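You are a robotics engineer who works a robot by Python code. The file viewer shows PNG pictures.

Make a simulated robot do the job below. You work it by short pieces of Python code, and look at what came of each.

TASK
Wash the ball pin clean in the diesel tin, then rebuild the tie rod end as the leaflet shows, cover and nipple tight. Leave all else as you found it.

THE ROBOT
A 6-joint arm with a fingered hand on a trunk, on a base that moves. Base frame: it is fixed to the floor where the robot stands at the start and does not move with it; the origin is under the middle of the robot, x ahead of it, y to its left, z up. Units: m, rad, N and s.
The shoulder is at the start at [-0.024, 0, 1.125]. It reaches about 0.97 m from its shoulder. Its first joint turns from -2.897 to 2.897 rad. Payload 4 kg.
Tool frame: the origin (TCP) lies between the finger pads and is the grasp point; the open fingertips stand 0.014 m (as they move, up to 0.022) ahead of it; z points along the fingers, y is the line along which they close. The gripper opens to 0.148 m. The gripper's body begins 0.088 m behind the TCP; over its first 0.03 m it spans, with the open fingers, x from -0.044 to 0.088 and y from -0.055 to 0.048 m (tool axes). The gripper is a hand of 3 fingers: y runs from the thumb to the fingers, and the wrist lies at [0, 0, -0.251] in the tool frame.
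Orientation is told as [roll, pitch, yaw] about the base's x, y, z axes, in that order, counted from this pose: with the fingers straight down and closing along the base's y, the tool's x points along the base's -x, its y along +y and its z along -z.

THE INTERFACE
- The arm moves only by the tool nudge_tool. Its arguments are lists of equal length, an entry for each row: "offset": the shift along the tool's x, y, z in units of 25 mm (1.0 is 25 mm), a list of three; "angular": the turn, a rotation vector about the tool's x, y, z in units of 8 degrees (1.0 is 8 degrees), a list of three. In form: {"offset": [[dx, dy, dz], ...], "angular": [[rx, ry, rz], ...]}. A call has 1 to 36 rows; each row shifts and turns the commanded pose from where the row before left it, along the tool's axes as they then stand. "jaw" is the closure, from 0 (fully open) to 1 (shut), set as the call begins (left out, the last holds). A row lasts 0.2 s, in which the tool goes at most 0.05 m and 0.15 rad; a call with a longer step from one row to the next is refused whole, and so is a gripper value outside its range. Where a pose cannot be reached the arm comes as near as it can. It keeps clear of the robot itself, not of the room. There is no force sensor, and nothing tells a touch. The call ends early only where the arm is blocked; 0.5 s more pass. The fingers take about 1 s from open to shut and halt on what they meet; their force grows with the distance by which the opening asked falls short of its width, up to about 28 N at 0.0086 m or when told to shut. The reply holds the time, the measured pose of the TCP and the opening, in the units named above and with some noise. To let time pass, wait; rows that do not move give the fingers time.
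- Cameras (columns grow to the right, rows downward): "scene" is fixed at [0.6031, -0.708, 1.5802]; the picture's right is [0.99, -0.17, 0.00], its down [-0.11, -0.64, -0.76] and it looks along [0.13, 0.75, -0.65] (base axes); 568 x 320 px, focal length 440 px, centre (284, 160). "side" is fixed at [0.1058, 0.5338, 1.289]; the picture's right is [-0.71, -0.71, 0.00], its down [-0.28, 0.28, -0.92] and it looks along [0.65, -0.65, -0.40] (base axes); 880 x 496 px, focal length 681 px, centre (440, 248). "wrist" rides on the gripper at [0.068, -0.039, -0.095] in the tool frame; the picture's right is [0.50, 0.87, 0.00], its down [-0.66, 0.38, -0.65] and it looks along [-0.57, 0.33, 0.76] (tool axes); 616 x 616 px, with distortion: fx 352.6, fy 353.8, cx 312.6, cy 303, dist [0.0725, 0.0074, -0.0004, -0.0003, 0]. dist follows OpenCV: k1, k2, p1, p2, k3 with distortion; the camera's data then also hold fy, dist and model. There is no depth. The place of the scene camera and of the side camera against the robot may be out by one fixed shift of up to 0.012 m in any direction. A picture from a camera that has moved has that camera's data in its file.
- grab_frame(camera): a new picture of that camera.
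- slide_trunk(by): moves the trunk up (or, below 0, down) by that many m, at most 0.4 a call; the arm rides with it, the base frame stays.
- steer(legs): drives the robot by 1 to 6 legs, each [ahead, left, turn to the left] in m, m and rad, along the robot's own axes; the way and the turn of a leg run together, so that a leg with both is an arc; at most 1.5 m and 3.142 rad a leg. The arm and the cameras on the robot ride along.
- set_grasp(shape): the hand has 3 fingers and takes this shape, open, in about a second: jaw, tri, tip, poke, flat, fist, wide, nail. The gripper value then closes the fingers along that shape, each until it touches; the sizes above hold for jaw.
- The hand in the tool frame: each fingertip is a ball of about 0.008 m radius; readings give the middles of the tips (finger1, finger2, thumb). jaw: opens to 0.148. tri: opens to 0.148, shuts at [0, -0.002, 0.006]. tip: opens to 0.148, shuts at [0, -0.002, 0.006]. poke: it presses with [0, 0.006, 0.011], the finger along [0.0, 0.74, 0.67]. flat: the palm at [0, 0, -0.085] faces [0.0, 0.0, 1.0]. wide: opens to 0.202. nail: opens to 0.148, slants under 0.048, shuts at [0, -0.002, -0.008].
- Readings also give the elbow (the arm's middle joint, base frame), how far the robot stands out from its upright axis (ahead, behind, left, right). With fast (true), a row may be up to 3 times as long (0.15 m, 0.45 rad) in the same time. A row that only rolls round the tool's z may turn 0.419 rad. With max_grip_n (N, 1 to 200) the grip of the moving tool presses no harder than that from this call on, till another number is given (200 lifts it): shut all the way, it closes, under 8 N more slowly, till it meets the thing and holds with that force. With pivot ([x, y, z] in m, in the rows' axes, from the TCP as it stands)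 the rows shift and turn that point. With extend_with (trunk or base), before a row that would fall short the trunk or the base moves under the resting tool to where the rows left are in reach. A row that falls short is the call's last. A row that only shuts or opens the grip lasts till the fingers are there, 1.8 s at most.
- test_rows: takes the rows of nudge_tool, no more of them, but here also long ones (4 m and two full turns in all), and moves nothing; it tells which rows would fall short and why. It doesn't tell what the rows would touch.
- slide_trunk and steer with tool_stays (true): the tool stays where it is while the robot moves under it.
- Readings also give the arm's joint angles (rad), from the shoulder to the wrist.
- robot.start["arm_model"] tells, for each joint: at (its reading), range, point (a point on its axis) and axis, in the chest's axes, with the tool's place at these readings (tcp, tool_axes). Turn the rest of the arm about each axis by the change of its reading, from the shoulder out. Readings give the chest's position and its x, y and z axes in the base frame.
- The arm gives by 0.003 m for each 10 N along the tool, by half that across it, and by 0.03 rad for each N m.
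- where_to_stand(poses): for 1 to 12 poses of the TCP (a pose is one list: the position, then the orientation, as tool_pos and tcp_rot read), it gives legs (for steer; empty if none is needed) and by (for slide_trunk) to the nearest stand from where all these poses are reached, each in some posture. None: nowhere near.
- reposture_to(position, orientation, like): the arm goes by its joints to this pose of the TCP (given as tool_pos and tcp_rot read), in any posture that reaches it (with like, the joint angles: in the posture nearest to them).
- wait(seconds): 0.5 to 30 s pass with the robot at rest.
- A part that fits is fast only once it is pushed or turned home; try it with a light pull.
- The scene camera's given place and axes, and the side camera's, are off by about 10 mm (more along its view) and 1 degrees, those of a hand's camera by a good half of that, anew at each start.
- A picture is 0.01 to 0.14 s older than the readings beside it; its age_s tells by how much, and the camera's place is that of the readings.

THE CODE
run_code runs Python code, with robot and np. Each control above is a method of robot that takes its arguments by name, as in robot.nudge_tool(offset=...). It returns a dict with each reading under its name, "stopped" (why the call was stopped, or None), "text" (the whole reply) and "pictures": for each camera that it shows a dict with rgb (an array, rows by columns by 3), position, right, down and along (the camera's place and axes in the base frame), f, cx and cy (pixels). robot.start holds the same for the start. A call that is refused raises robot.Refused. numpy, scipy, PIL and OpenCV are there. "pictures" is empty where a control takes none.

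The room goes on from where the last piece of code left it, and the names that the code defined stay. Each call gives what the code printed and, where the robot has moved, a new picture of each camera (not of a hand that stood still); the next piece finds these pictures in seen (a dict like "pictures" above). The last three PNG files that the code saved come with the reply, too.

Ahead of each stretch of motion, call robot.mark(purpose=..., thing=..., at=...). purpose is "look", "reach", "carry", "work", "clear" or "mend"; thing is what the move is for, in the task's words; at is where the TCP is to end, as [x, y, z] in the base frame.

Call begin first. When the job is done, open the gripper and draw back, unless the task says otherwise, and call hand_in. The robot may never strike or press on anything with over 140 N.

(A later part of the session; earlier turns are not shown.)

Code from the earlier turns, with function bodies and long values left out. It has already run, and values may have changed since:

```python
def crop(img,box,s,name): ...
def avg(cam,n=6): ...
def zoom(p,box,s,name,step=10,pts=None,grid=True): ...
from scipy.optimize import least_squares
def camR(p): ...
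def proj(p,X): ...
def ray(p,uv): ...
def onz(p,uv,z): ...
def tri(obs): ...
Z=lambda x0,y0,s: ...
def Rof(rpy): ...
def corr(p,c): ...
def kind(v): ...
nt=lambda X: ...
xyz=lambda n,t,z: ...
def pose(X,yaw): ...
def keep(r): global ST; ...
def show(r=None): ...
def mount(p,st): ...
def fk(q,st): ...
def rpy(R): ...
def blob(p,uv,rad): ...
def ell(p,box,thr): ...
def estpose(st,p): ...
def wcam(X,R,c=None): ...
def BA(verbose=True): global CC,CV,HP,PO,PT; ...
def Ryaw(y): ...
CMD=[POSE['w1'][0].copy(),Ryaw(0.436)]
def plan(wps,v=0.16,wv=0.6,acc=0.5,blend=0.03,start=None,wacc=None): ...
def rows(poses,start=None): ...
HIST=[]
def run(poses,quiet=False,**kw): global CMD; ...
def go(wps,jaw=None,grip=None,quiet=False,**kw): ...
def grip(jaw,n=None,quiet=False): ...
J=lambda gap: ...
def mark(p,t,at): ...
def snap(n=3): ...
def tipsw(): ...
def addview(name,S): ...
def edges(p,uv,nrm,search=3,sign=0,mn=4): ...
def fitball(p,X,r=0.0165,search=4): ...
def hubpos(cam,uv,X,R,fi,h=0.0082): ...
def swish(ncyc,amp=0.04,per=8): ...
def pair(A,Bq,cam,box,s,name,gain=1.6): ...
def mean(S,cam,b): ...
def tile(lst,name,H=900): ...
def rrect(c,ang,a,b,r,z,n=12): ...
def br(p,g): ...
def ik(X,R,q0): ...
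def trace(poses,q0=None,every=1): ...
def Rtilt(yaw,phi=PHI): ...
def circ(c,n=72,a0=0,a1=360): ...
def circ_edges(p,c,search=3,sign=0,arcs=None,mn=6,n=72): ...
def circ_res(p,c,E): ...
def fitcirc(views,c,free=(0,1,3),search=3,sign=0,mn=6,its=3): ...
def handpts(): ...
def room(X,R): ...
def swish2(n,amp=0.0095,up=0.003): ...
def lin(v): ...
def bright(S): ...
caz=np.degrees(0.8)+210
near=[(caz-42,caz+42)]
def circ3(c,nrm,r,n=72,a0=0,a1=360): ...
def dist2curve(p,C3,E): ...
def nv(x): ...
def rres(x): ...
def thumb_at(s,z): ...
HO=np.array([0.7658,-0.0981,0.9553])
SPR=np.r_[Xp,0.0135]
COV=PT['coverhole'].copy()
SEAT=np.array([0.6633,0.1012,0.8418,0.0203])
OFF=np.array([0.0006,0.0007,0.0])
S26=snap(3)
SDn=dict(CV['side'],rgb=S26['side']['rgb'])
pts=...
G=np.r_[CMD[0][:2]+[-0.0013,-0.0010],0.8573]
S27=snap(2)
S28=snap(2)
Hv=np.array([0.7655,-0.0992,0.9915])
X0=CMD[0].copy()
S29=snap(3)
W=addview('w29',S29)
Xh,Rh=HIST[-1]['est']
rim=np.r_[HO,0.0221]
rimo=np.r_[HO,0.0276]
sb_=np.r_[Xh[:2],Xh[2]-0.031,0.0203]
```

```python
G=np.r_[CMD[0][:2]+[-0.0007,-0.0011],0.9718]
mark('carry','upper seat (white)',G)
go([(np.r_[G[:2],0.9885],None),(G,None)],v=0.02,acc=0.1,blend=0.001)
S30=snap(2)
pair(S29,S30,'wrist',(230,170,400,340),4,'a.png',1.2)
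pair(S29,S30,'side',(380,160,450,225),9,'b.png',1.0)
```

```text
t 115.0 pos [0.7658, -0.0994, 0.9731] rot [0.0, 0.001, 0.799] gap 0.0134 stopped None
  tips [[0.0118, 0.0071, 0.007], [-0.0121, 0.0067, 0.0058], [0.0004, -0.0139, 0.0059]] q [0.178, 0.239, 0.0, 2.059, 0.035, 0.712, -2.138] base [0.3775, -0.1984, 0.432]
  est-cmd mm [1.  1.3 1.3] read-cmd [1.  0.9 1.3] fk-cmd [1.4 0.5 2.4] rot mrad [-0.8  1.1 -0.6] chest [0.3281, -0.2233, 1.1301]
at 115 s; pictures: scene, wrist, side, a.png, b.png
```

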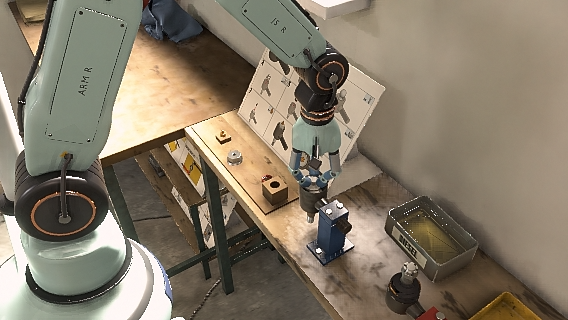

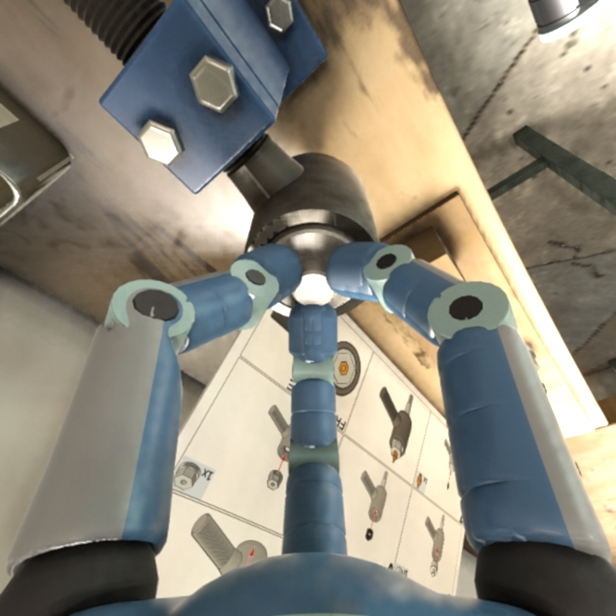

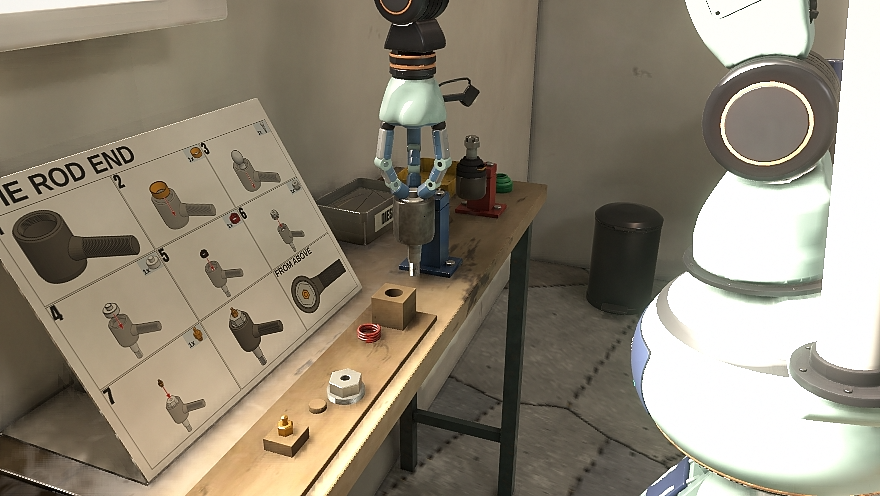

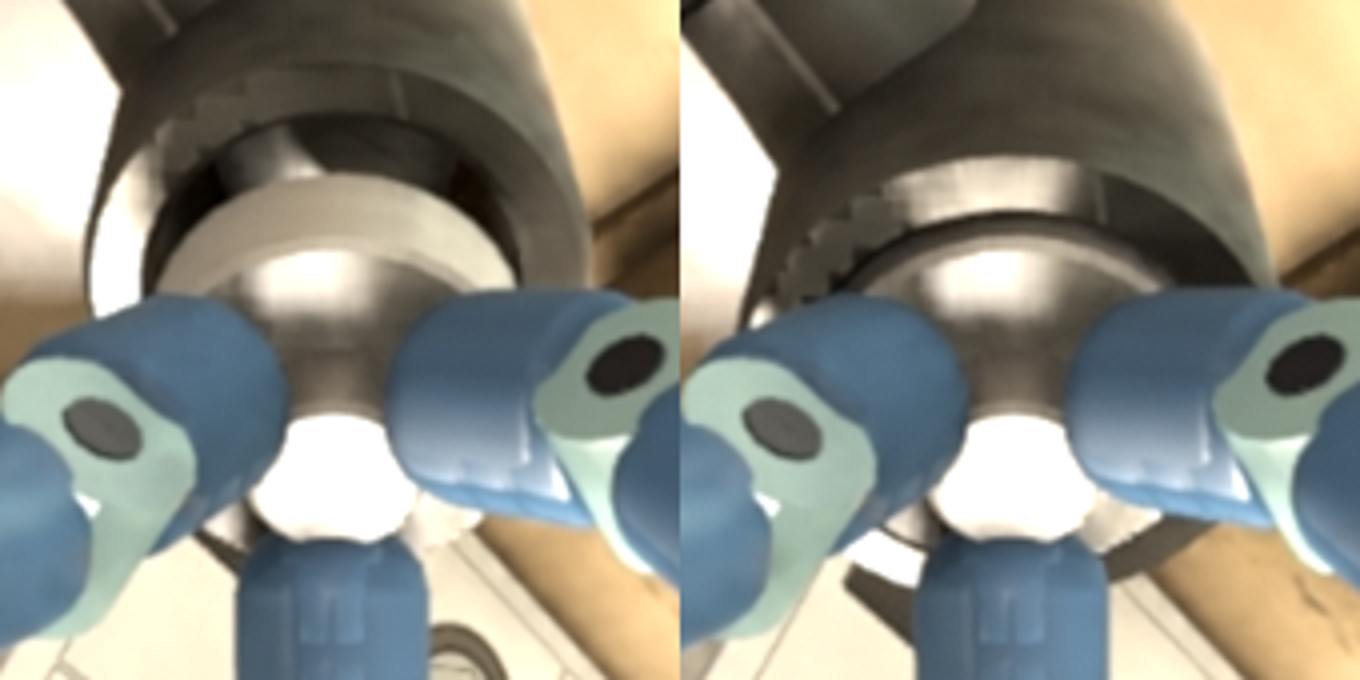

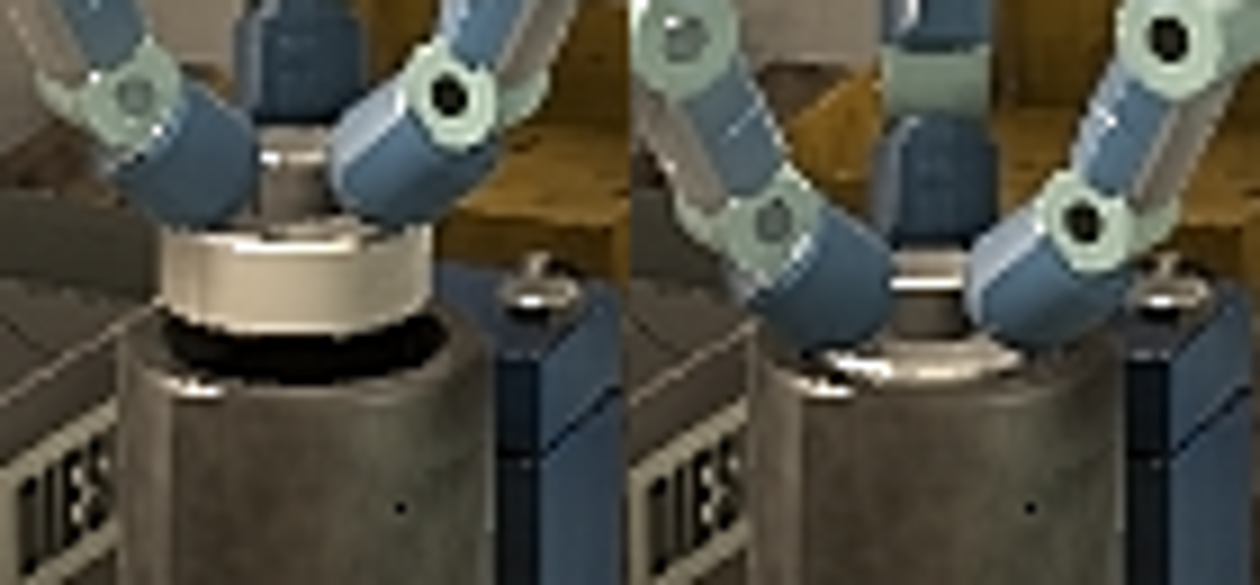

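```python
import inspect
SA=snap(3)
mark('clear','upper seat',CMD[0])
grip(J(0.042),200)
SB=snap(3)
pair(SA,SB,'wrist',(200,170,430,370),3,'a.png',1.3)
pair(SA,SB,'side',(370,150,460,230),7,'b.png',1.3)
```

```text
t 116.2 pos [0.7657, -0.0995, 0.9732] rot [0.0, 0.001, 0.799] gap 0.0417 stopped None
  tips [[0.0249, 0.0158, 0.0061], [-0.0248, 0.0148, 0.0058], [0.0004, -0.029, 0.006]] q [0.178, 0.239, 0.0, 2.061, 0.035, 0.712, -2.14] base [0.3775, -0.1984, 0.432]
  est-cmd mm [0.9 1.1 1.4] read-cmd [0.9 0.8 1.4] fk-cmd [0.4 0.2 2. ] rot mrad [-0.5  0.9 -0.7] chest [0.328, -0.2233, 1.1301]
at 116 s; pictures: scene, wrist, side, a.png, b.png
```

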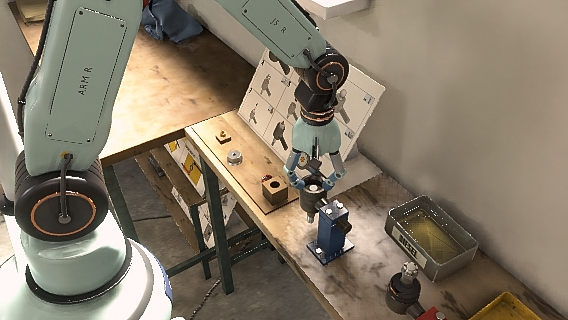

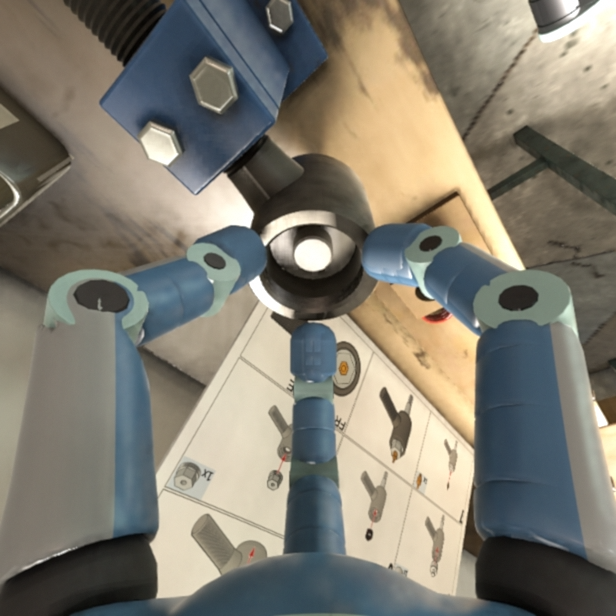

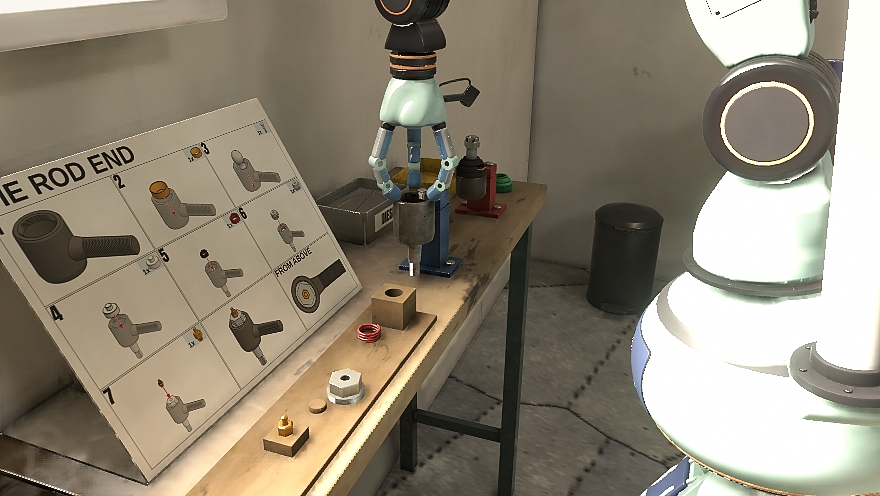

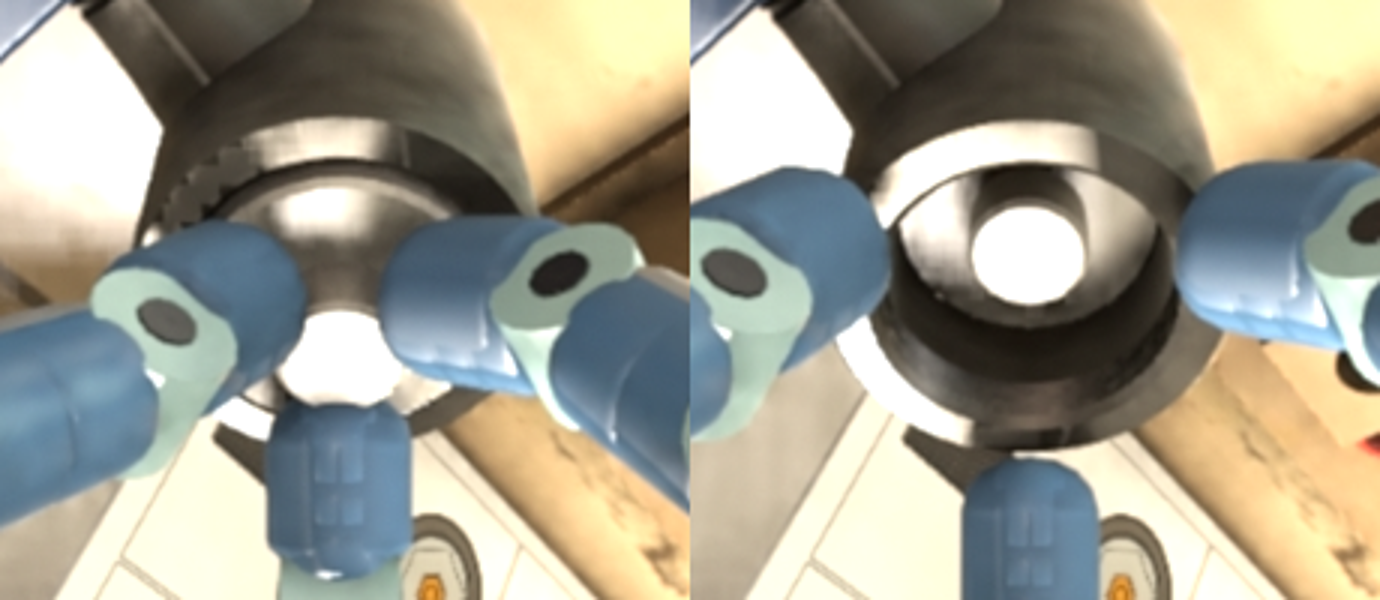

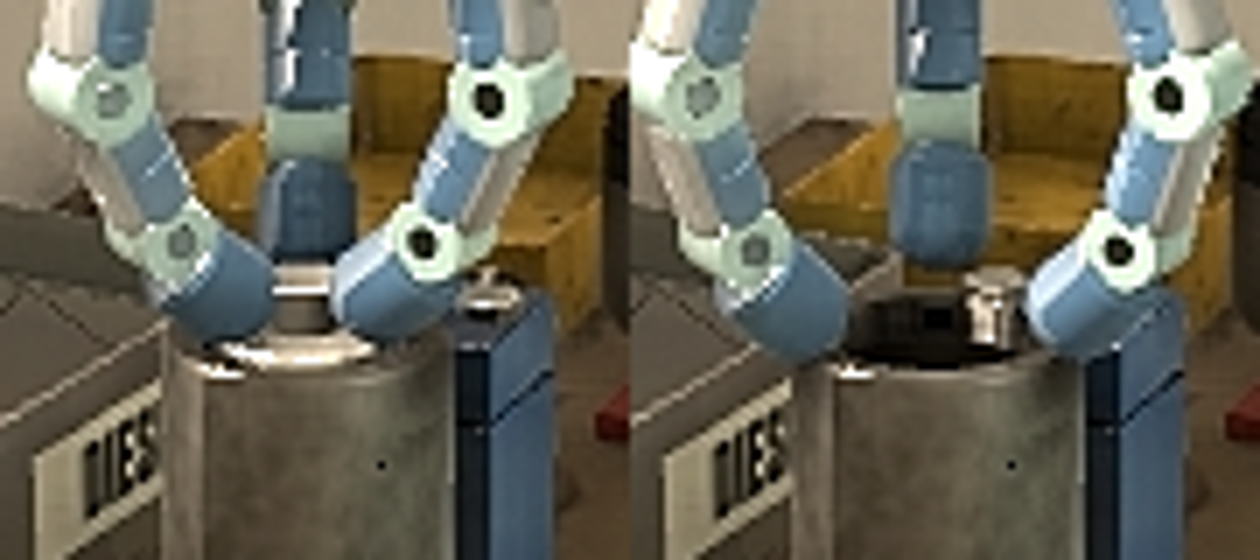

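```python
c=addview('w30',SB)
r=fitcirc([(c,None)],[HO[0],HO[1],0.9553,0.0221],free=(0,1),search=3); print('mouth',r)
h=r[0]
for z in (0.938,0.942,0.946):
    print(z,fitcirc([(c,None)],[h[0],h[1],z,0.0085],free=(0,1,3),search=5,mn=10))
zoom(c,(250,190,380,330),7,'a.png',pts=list(proj(c,circ([h[0],h[1],0.942,0.0085],24)))+list(proj(c,circ([h[0],h[1],0.9335,0.0195],36)))+list(proj(c,circ([h[0],h[1],0.9553,0.0221],36))))
sd=dict(CV['side'],rgb=SB['side']['rgb'])
zoom(sd,(310,280,430,410),7,'b.png',pts=list(proj(sd,circ([SPR[0],SPR[1],0.840,0.014],24))))
print(SPR,HO)
```

```text
mouth (array([ 0.7661, -0.0986,  0.9553,  0.0221]), 40, np.float64(0.26))
0.938 (array([ 0.7667, -0.0954,  0.938 ,  0.0085]), 72, np.float64(0.2))
0.942 (array([ 0.7661, -0.098 ,  0.942 ,  0.0083]), 72, np.float64(0.2))
0.946 (array([ 0.7655, -0.1005,  0.946 ,  0.008 ]), 72, np.float64(0.2))
[0.6893 0.0519 0.8402 0.0135] [ 0.7658 -0.0981  0.9553]
at 116 s; pictures: a.png, b.png
```

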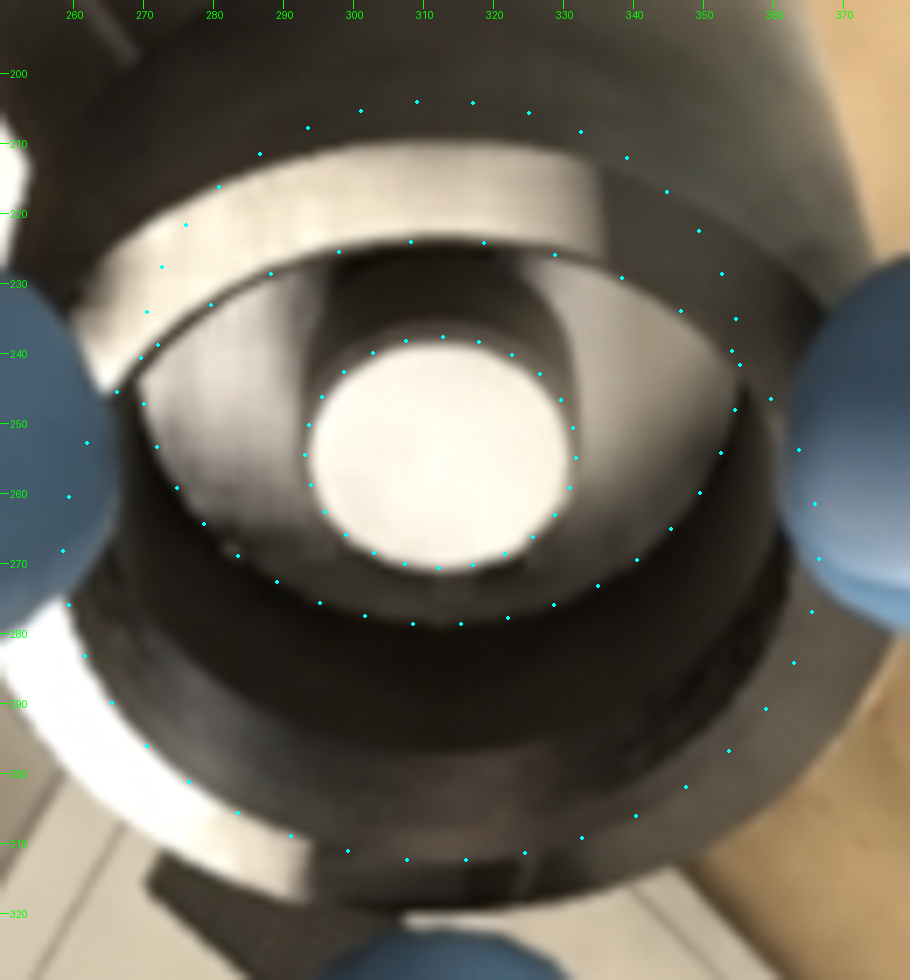

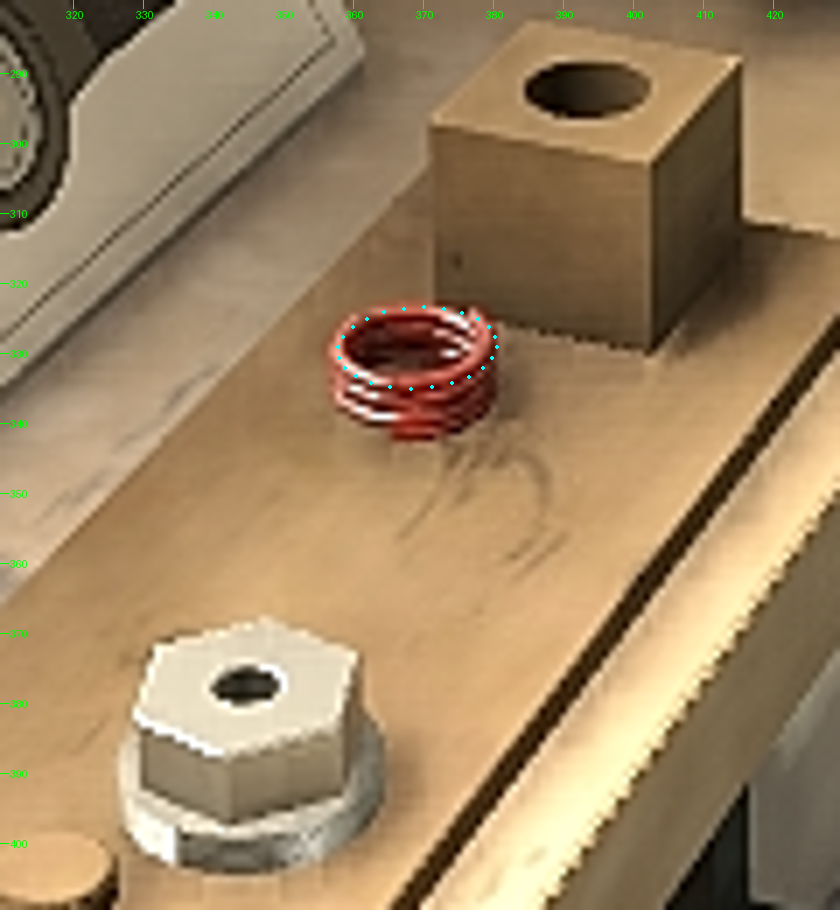

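```python
for h in HIST[-14:]:
    print(h['cmd'][0].round(4),((h['est'][0]-h['cmd'][0])*1e3).round(1),np.round(rpy(h['cmd'][1]),2),h['r'].get('opening'), h['r'].get('tool_pos'))
print(HIST[-1]['r'].keys())
print(SEAT,COV)
```

```text
[ 0.7299 -0.0648  0.9833] [0.4 0.9 0.3] [0.  0.  0.8] None [0.7308, -0.0645, 0.9829]
[ 0.729  -0.064   0.9768] [ 0.2  1.8 -0.8] [0.  0.  0.8] None [0.7292, -0.0626, 0.9757]
[ 0.6995 -0.0001  0.906 ] [1.2 0.3 0.1] [0.  0.  0.8] None [0.7, -0.0004, 0.9061]
[ 0.6995 -0.0001  0.906 ] [2.3 1.5 0.3] [0.  0.  0.8] None [0.7022, 0.001, 0.9058]
[ 0.7654 -0.0987  1.0438] [0.4 0.7 0.7] [0.  0.  0.8] None [0.7662, -0.098, 1.0446]
[ 0.765  -0.0992  0.9718] [0.3 1.4 0.8] [0.  0.  0.8] None [0.7661, -0.0984, 0.9725]
[ 0.765  -0.0992  0.9718] [0.5 1.5 0.9] [0.  0.  0.8] None [0.7663, -0.0983, 0.9726]
[0.6627 0.1005 0.874 ] [2.4 3.2 1.5] [0.  0.  0.8] None [0.6656, 0.1042, 0.875]
[0.6614 0.0995 0.8573] [1.2 2.1 1.4] [0.  0.  0.8] None [0.662, 0.1013, 0.8586]
[0.6614 0.0995 0.8573] [1.1 2.1 1.4] [0.  0.  0.8] None [0.6619, 0.1013, 0.8587]
[0.6614 0.0995 0.8823] [2.1 1.4 0.4] [0.  0.  0.8] None [0.6638, 0.1006, 0.8821]
[ 0.7655 -0.0992  0.9915] [0.8 1.6 1.6] [0.  0.  0.8] None [0.7657, -0.098, 0.9922]
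[ 0.7648 -0.1003  0.9718] [1.  1.3 1.3] [0.  0.  0.8] None [0.7658, -0.0994, 0.9731]
[ 0.7648 -0.1003  0.9718] [0.9 1.1 1.4] [0.  0.  0.8] None [0.7657, -0.0995, 0.9732]
dict_keys(['stopped', 'text', 'time', 'tool_pos', 'tcp_rot', 'finger_gap', 'shape', 'fingertips', 'joint angles', 'elbow', "joints allow a turn about the tool's z of", 'trunk travel left (down, up)', 'robot x, y, heading', 'stands out', 'chest position', 'chest axes'])
[0.6633 0.1012 0.8418 0.0203] [0.6171 0.1458 0.849 ]
at 116 s; pictures: none, as the robot has not moved
```

```python
tg=np.array([SPR[0]-0.0017,SPR[1]-0.0024,0.8485])
mark('reach','spring',[SPR[0],SPR[1],0.8445])
X0=CMD[0]
go([(X0+[0,0,0.025],0.8),([0.735,-0.03,0.998],1.0),([tg[0],tg[1],0.945],1.3),(tg,1.3)],jaw=J(0.044),v=0.16,blend=[0.015,0.05,0.04])
S=snap(3); c=addview('w31',S)
zoom(c,(220,200,410,380),5,'a.png',pts=list(proj(c,circ([SPR[0],SPR[1],0.839,0.0138],36))))
sd=dict(CV['side'],rgb=S['side']['rgb'])
zoom(sd,(320,270,430,360),8,'b.png')
```

```text
t 118.8 pos [0.689, 0.0507, 0.8486] rot [0.002, -0.003, 1.297] gap 0.0435 stopped None
  tips [[0.0258, 0.0151, 0.0055], [-0.0261, 0.0152, 0.0064], [0.0, -0.0298, 0.0066]] q [-0.225, 0.511, 0.0, 2.101, -0.066, 0.401, -2.149] base [0.3774, -0.1984, 0.432]
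  est-cmd mm [1.1 1.7 0.4] read-cmd [1.4 1.2 0.1] fk-cmd [1.6 0.3 1. ] rot mrad [ 2.8  2.  -2.2] chest [0.328, -0.2233, 1.1301]
at 119 s; pictures: scene, wrist, side, a.png, b.png
```

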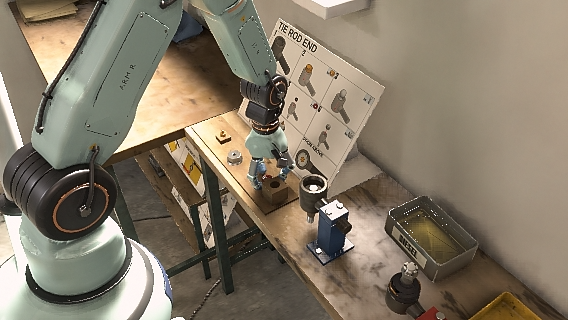

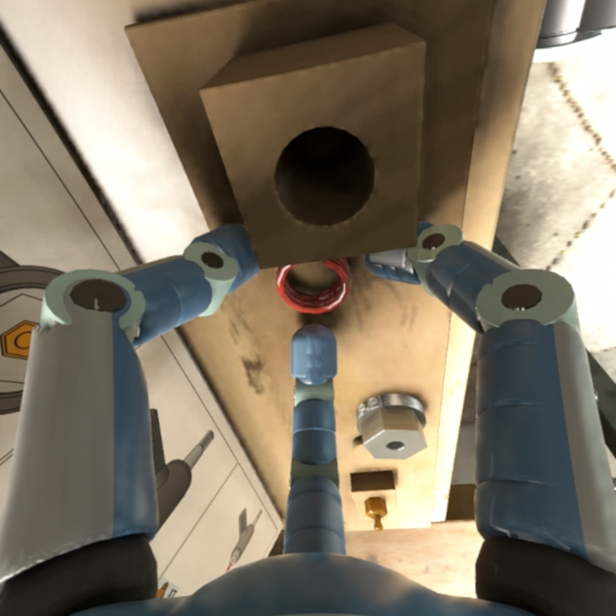

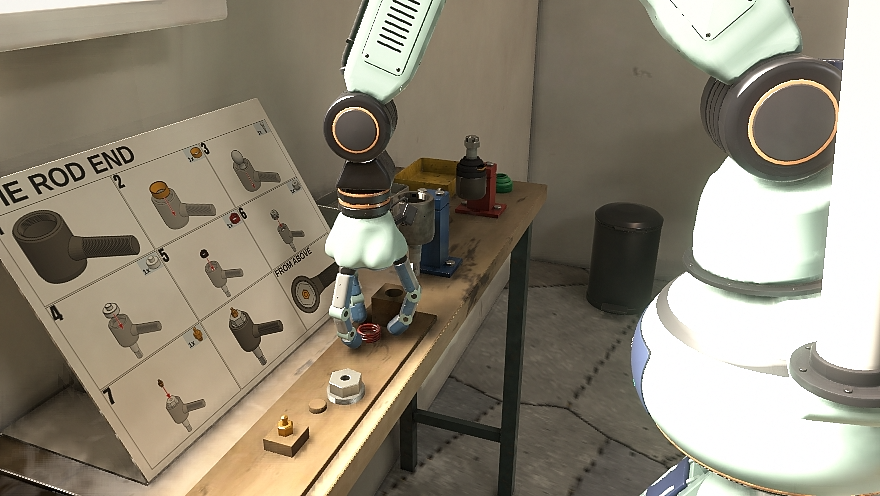

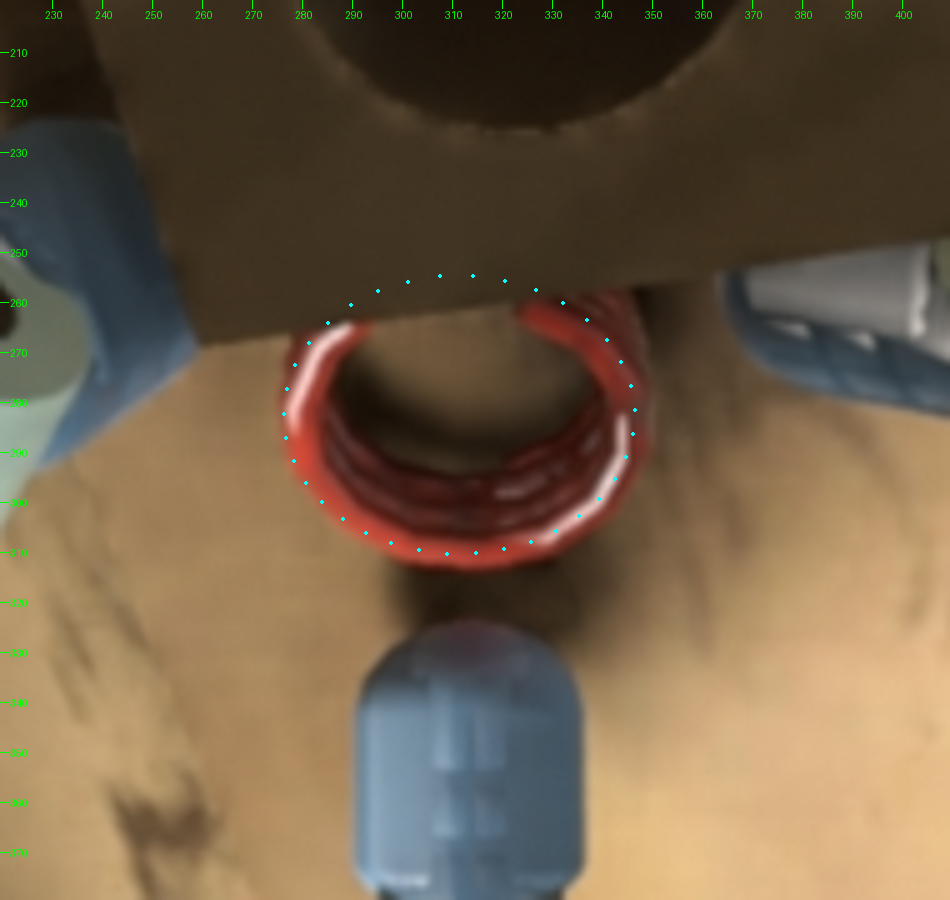

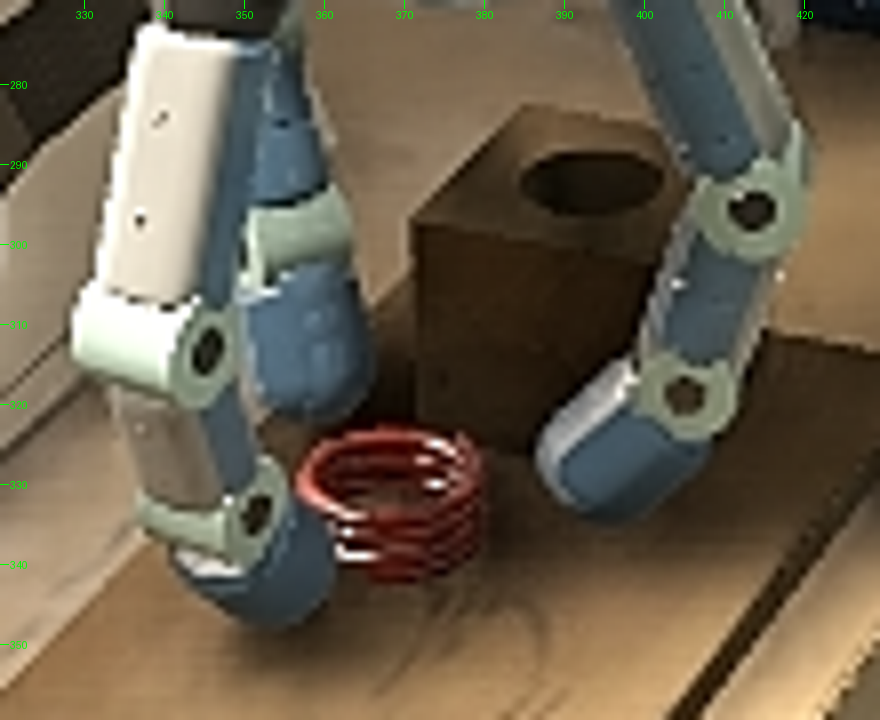

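```python
go([(CMD[0]+[0.0005,0.0012,-0.0047],None)],v=0.03)
grip(1,6)
S=snap(3); c=addview('w32',S)
zoom(c,(220,200,410,380),5,'a.png')
sd=dict(CV['side'],rgb=S['side']['rgb'])
zoom(sd,(320,270,430,360),8,'b.png')
```

```text
t 119.5 pos [0.6888, 0.0528, 0.8449] rot [0.002, -0.003, 1.297] gap 0.0435 stopped None
  tips [[0.0258, 0.0151, 0.0055], [-0.0261, 0.0152, 0.0064], [0.0, -0.0298, 0.0066]] q [-0.229, 0.524, 0.0, 2.096, -0.068, 0.393, -2.145] base [0.3775, -0.1984, 0.432]
  est-cmd mm [-0.   2.4  0.9] read-cmd [0.7 2.1 1.1] fk-cmd [1.  1.4 1. ] rot mrad [ 2.6  2.6 -3. ] chest [0.3281, -0.2232, 1.1301]
t 120.9 pos [0.6888, 0.0528, 0.8451] rot [0.002, -0.003, 1.297] gap 0.027 stopped None
  tips [[0.019, 0.0108, 0.0053], [-0.0171, 0.0099, 0.0059], [-0.0004, -0.02, 0.0049]] q [-0.227, 0.524, 0.0, 2.096, -0.068, 0.393, -2.145] base [0.3775, -0.1984, 0.432]
  est-cmd mm [-0.   2.3  1. ] read-cmd [0.7 2.1 1.3] fk-cmd [1.5 0.6 1. ] rot mrad [ 2.8  2.3 -3. ] chest [0.328, -0.2233, 1.1301]
at 121 s; pictures: scene, wrist, side, a.png, b.png
```

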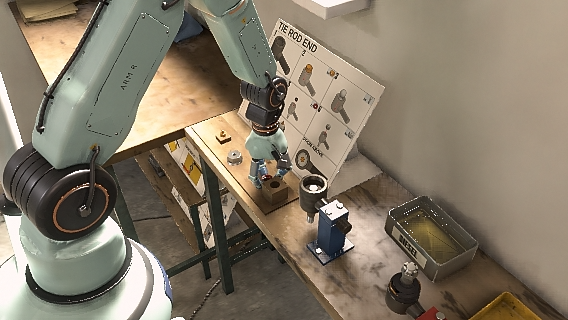

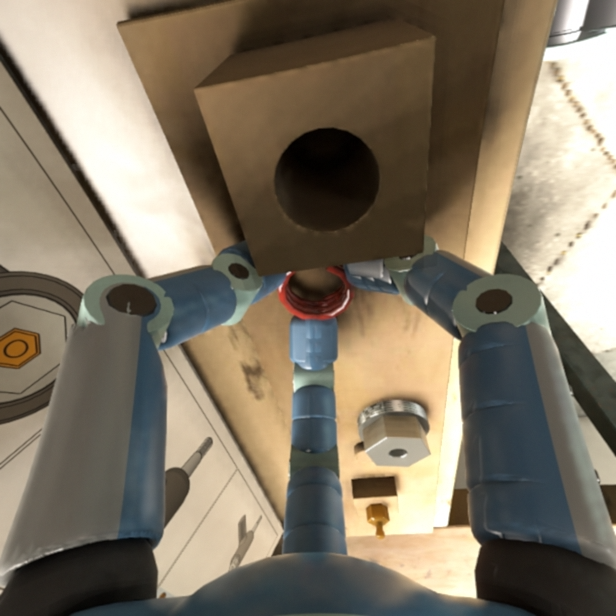

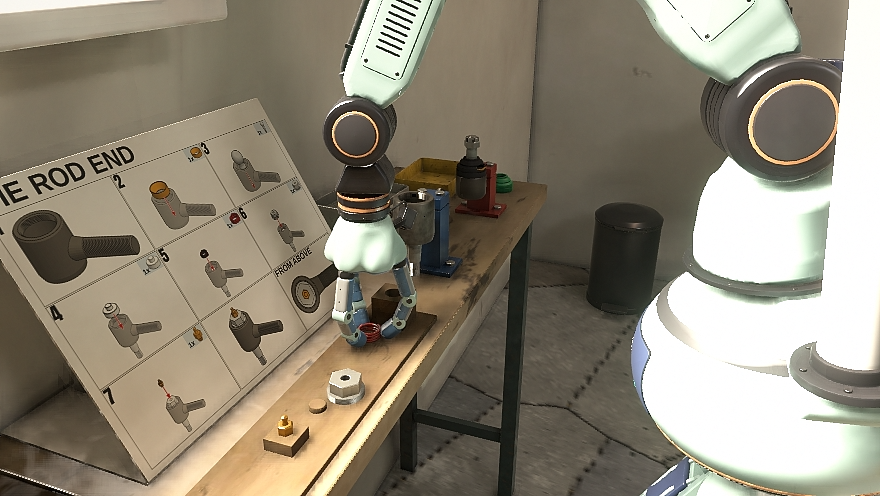

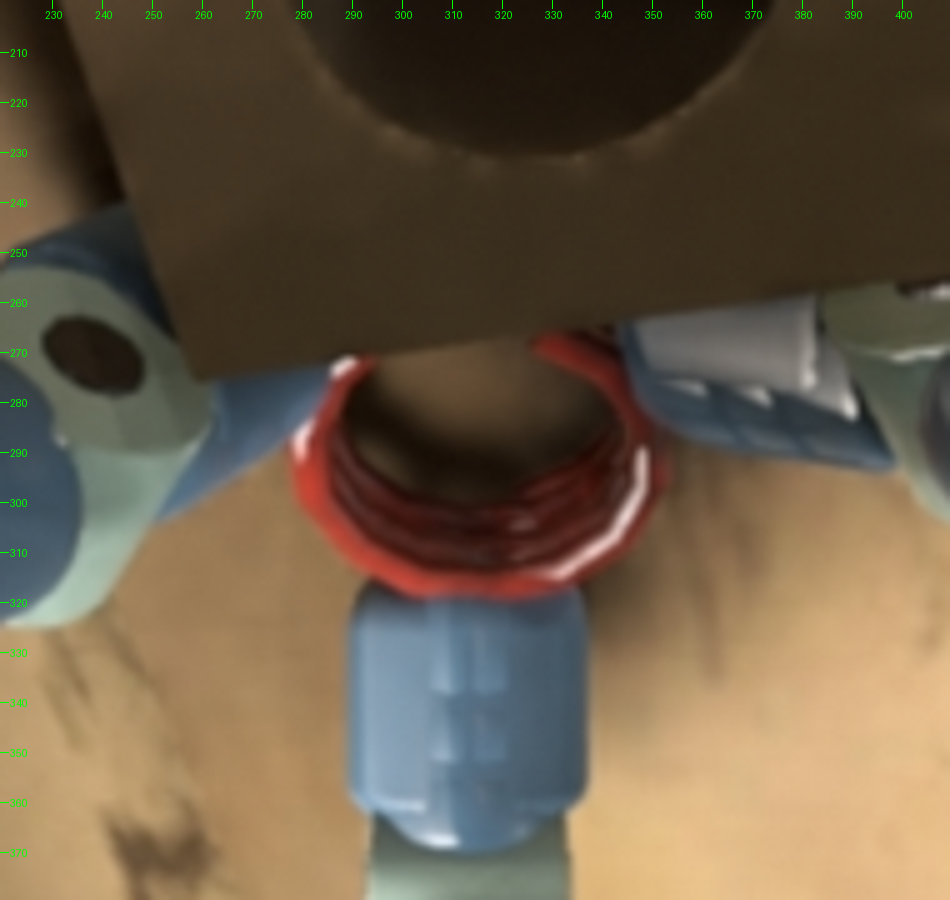

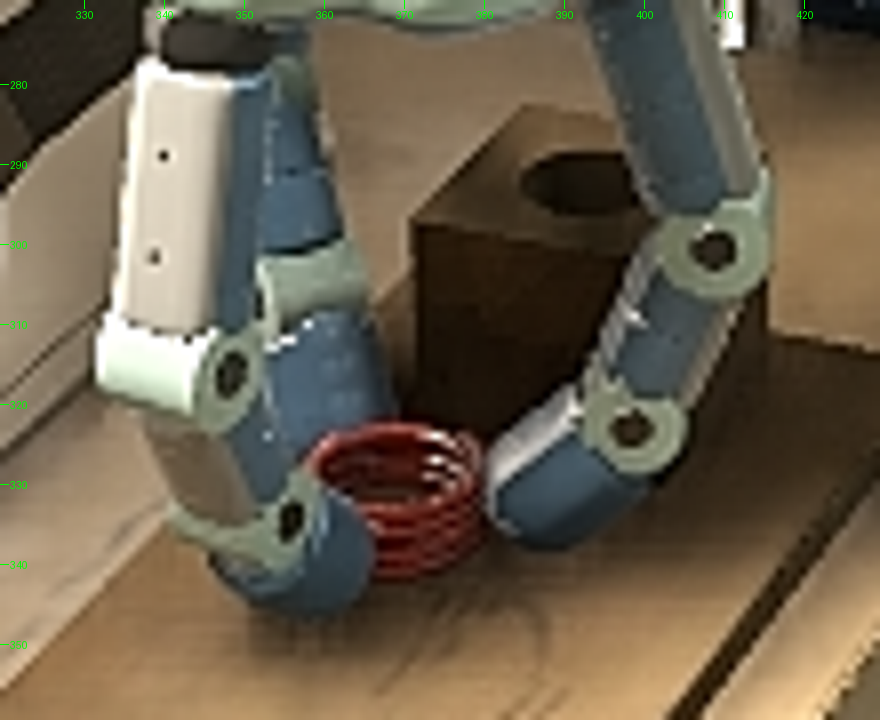

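```python
mark('carry','spring',[HO[0],HO[1],0.973])
X0=CMD[0]
tg=np.array([0.7650,-0.0999,0.981])
go([(X0+[0,0,0.06],1.3),([X0[0]+0.004,X0[1]-0.008,1.005],1.2),([tg[0],tg[1],1.012],0.8),(tg,0.8)],v=0.14,acc=0.35,blend=[0.02,0.04,0.025])
S=snap(3); c=addview('w33',S)
r=fitcirc([(c,None)],[HO[0],HO[1],0.9553,0.0276],free=(0,1),search=3); print('outer',r)
zoom(c,(220,170,410,350),5,'a.png',pts=list(proj(c,circ([HO[0],HO[1],0.9553,0.0221],36))))
sd=dict(CV['side'],rgb=S['side']['rgb'])
zoom(sd,(380,160,450,225),13,'b.png',pts=list(proj(sd,circ([HO[0],HO[1],0.9553,0.0276],36))))
```

```text
t 124.2 pos [0.7671, -0.0974, 0.9815] rot [0.004, 0.0, 0.801] gap 0.0269 stopped None
  tips [[0.019, 0.0108, 0.0053], [-0.0171, 0.0099, 0.0059], [-0.0004, -0.02, 0.0049]] q [0.18, 0.227, 0.0, 2.049, 0.038, 0.738, -2.142] base [0.3774, -0.1984, 0.432]
  est-cmd mm [1.7 2.5 0.7] read-cmd [2.1 2.5 0.5] fk-cmd [1.2 0.1 1. ] rot mrad [2.9 2.8 0.3] chest [0.328, -0.2233, 1.1301]
outer (array([ 0.7654, -0.0976,  0.9553,  0.0276]), 22, np.float64(0.33))
at 124 s; pictures: scene, wrist, side, a.png, b.png
```

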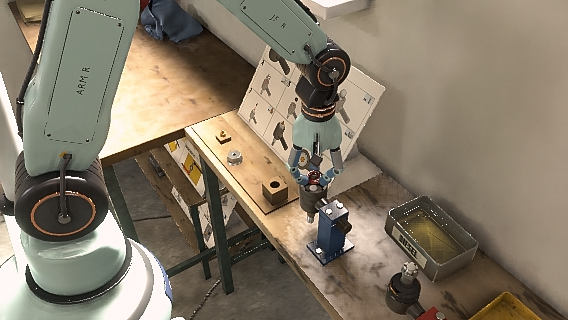

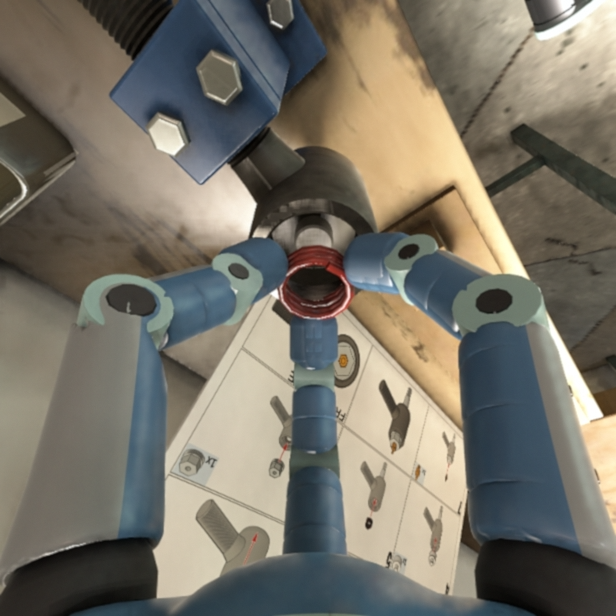

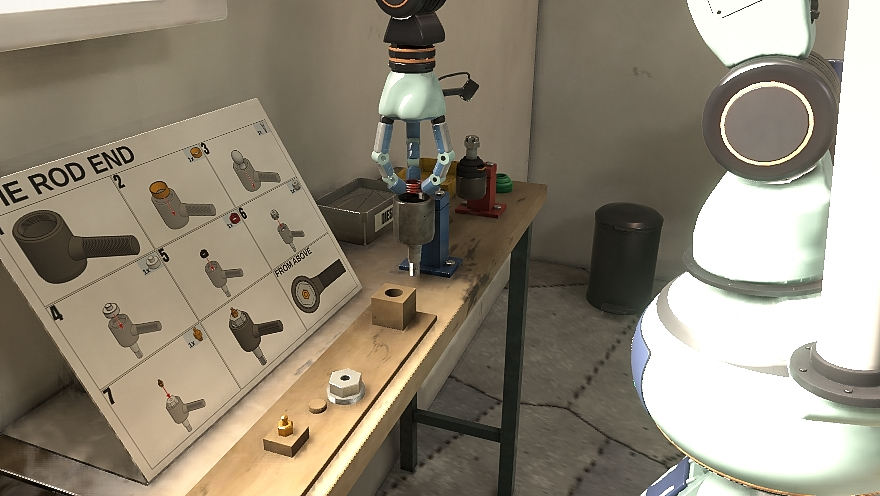

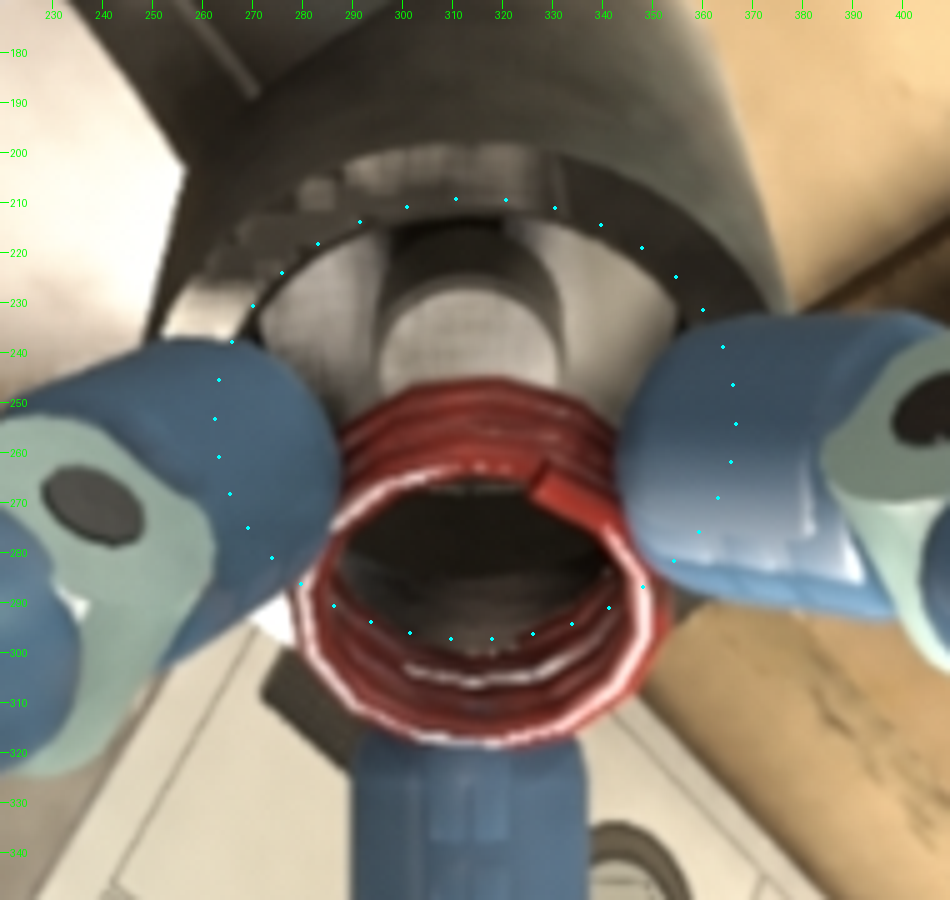

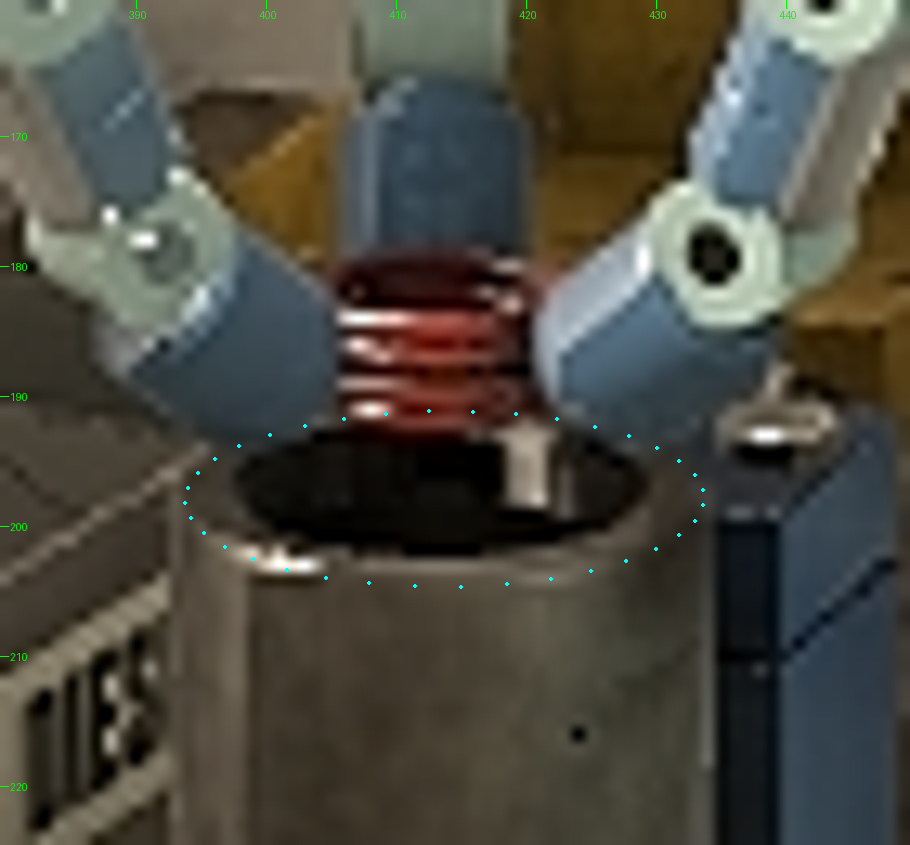

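```python
X=HIST[-1]['est'][0]; print(X)
print('spigot',fitcirc([(c,None)],[HO[0],HO[1],0.942,0.0083],free=(0,1),search=4,mn=10))
# spring top wire centre (highlight) points
px=np.array([[280.5,292],[283,302],[292,312],[303,316.5],[315,318],[330,316],[341,310],[347,301],[349,292],[346,283],[287,274],[296,266.5],[310,263]])
for dz in (-0.004,-0.0055,-0.007):
    P=np.array([onz(c,p,X[2]+dz) for p in px])
    s=least_squares(lambda q:np.hypot(P[:,0]-q[0],P[:,1]-q[1])-q[2],[X[0],X[1],0.012])
    print(dz,s.x, (s.x[:2]-X[:2])*1e3)
# bottom outer edge near side
for dz in (-0.0155,-0.017):
    print(dz, onz(c,[316,245],X[2]+dz)-X, np.linalg.norm((onz(c,[316,245],X[2]+dz)-X)[:2]))
```

```text
[ 0.7667 -0.0974  0.9817]
spigot (array([ 0.7665, -0.0966,  0.942 ,  0.0083]), 48, np.float64(0.27))
-0.004 [ 0.7662 -0.0974  0.0133] [-0.4845  0.0512]
-0.0055 [ 0.7665 -0.0962  0.0135] [-0.2023  1.2493]
-0.007 [ 0.7668 -0.095   0.0137] [0.08   2.4475]
-0.0155 [-0.0045 -0.0132 -0.0155] 0.013922418943829859
-0.017 [-0.0043 -0.0123 -0.017 ] 0.01299917678245626
at 124 s; pictures: none, as the robot has not moved
```

```python
go([(CMD[0]+[0.0,0.0,-0.0095],None)],v=0.03,grip=3)
S=snap(3); c=addview('w34',S); X=HIST[-1]['est'][0]; print(X)
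print('outer',fitcirc([(c,None)],[HO[0],HO[1],0.9553,0.0276],free=(0,1),search=3))
print('mouth',fitcirc([(c,None)],[HO[0],HO[1],0.9553,0.0221],free=(0,1),search=4))
print('spigot',fitcirc([(c,None)],[HO[0],HO[1],0.942,0.0083],free=(0,1),search=4,mn=10))
zoom(c,(220,170,410,350),5,'a.png',pts=list(proj(c,circ([HO[0],HO[1],0.9553,0.0221],36))))
sd=dict(CV['side'],rgb=S['side']['rgb'])
zoom(sd,(380,160,450,225),13,'b.png',pts=list(proj(sd,circ([HO[0],HO[1],0.9553,0.0276],36))))
```

```text
t 124.9 pos [0.7662, -0.0999, 0.9712] rot [0.004, 0.0, 0.801] gap 0.0252 stopped None
  tips [[0.0193, 0.0105, 0.0054], [-0.0167, 0.0094, 0.0059], [0.0001, -0.021, 0.0064]] q [0.178, 0.246, 0.0, 2.056, 0.04, 0.714, -2.143] base [0.3775, -0.1984, 0.432]
  est-cmd mm [1.1 1.5 0. ] read-cmd [ 1.2  0.  -0.3] fk-cmd [1.  0.9 0.5] rot mrad [ 2.5  3.8 -0. ] chest [0.3282, -0.2232, 1.1301]
[ 0.7661 -0.0984  0.9715]
outer (array([ 0.7658, -0.0984,  0.9553,  0.0276]), 36, np.float64(0.39))
mouth (array([ 0.7655, -0.0979,  0.9553,  0.0221]), 29, np.float64(0.25))
spigot (array([ 0.7658, -0.0981,  0.942 ,  0.0083]), 42, np.float64(0.1))
at 125 s; pictures: scene, wrist, side, a.png, b.png
```

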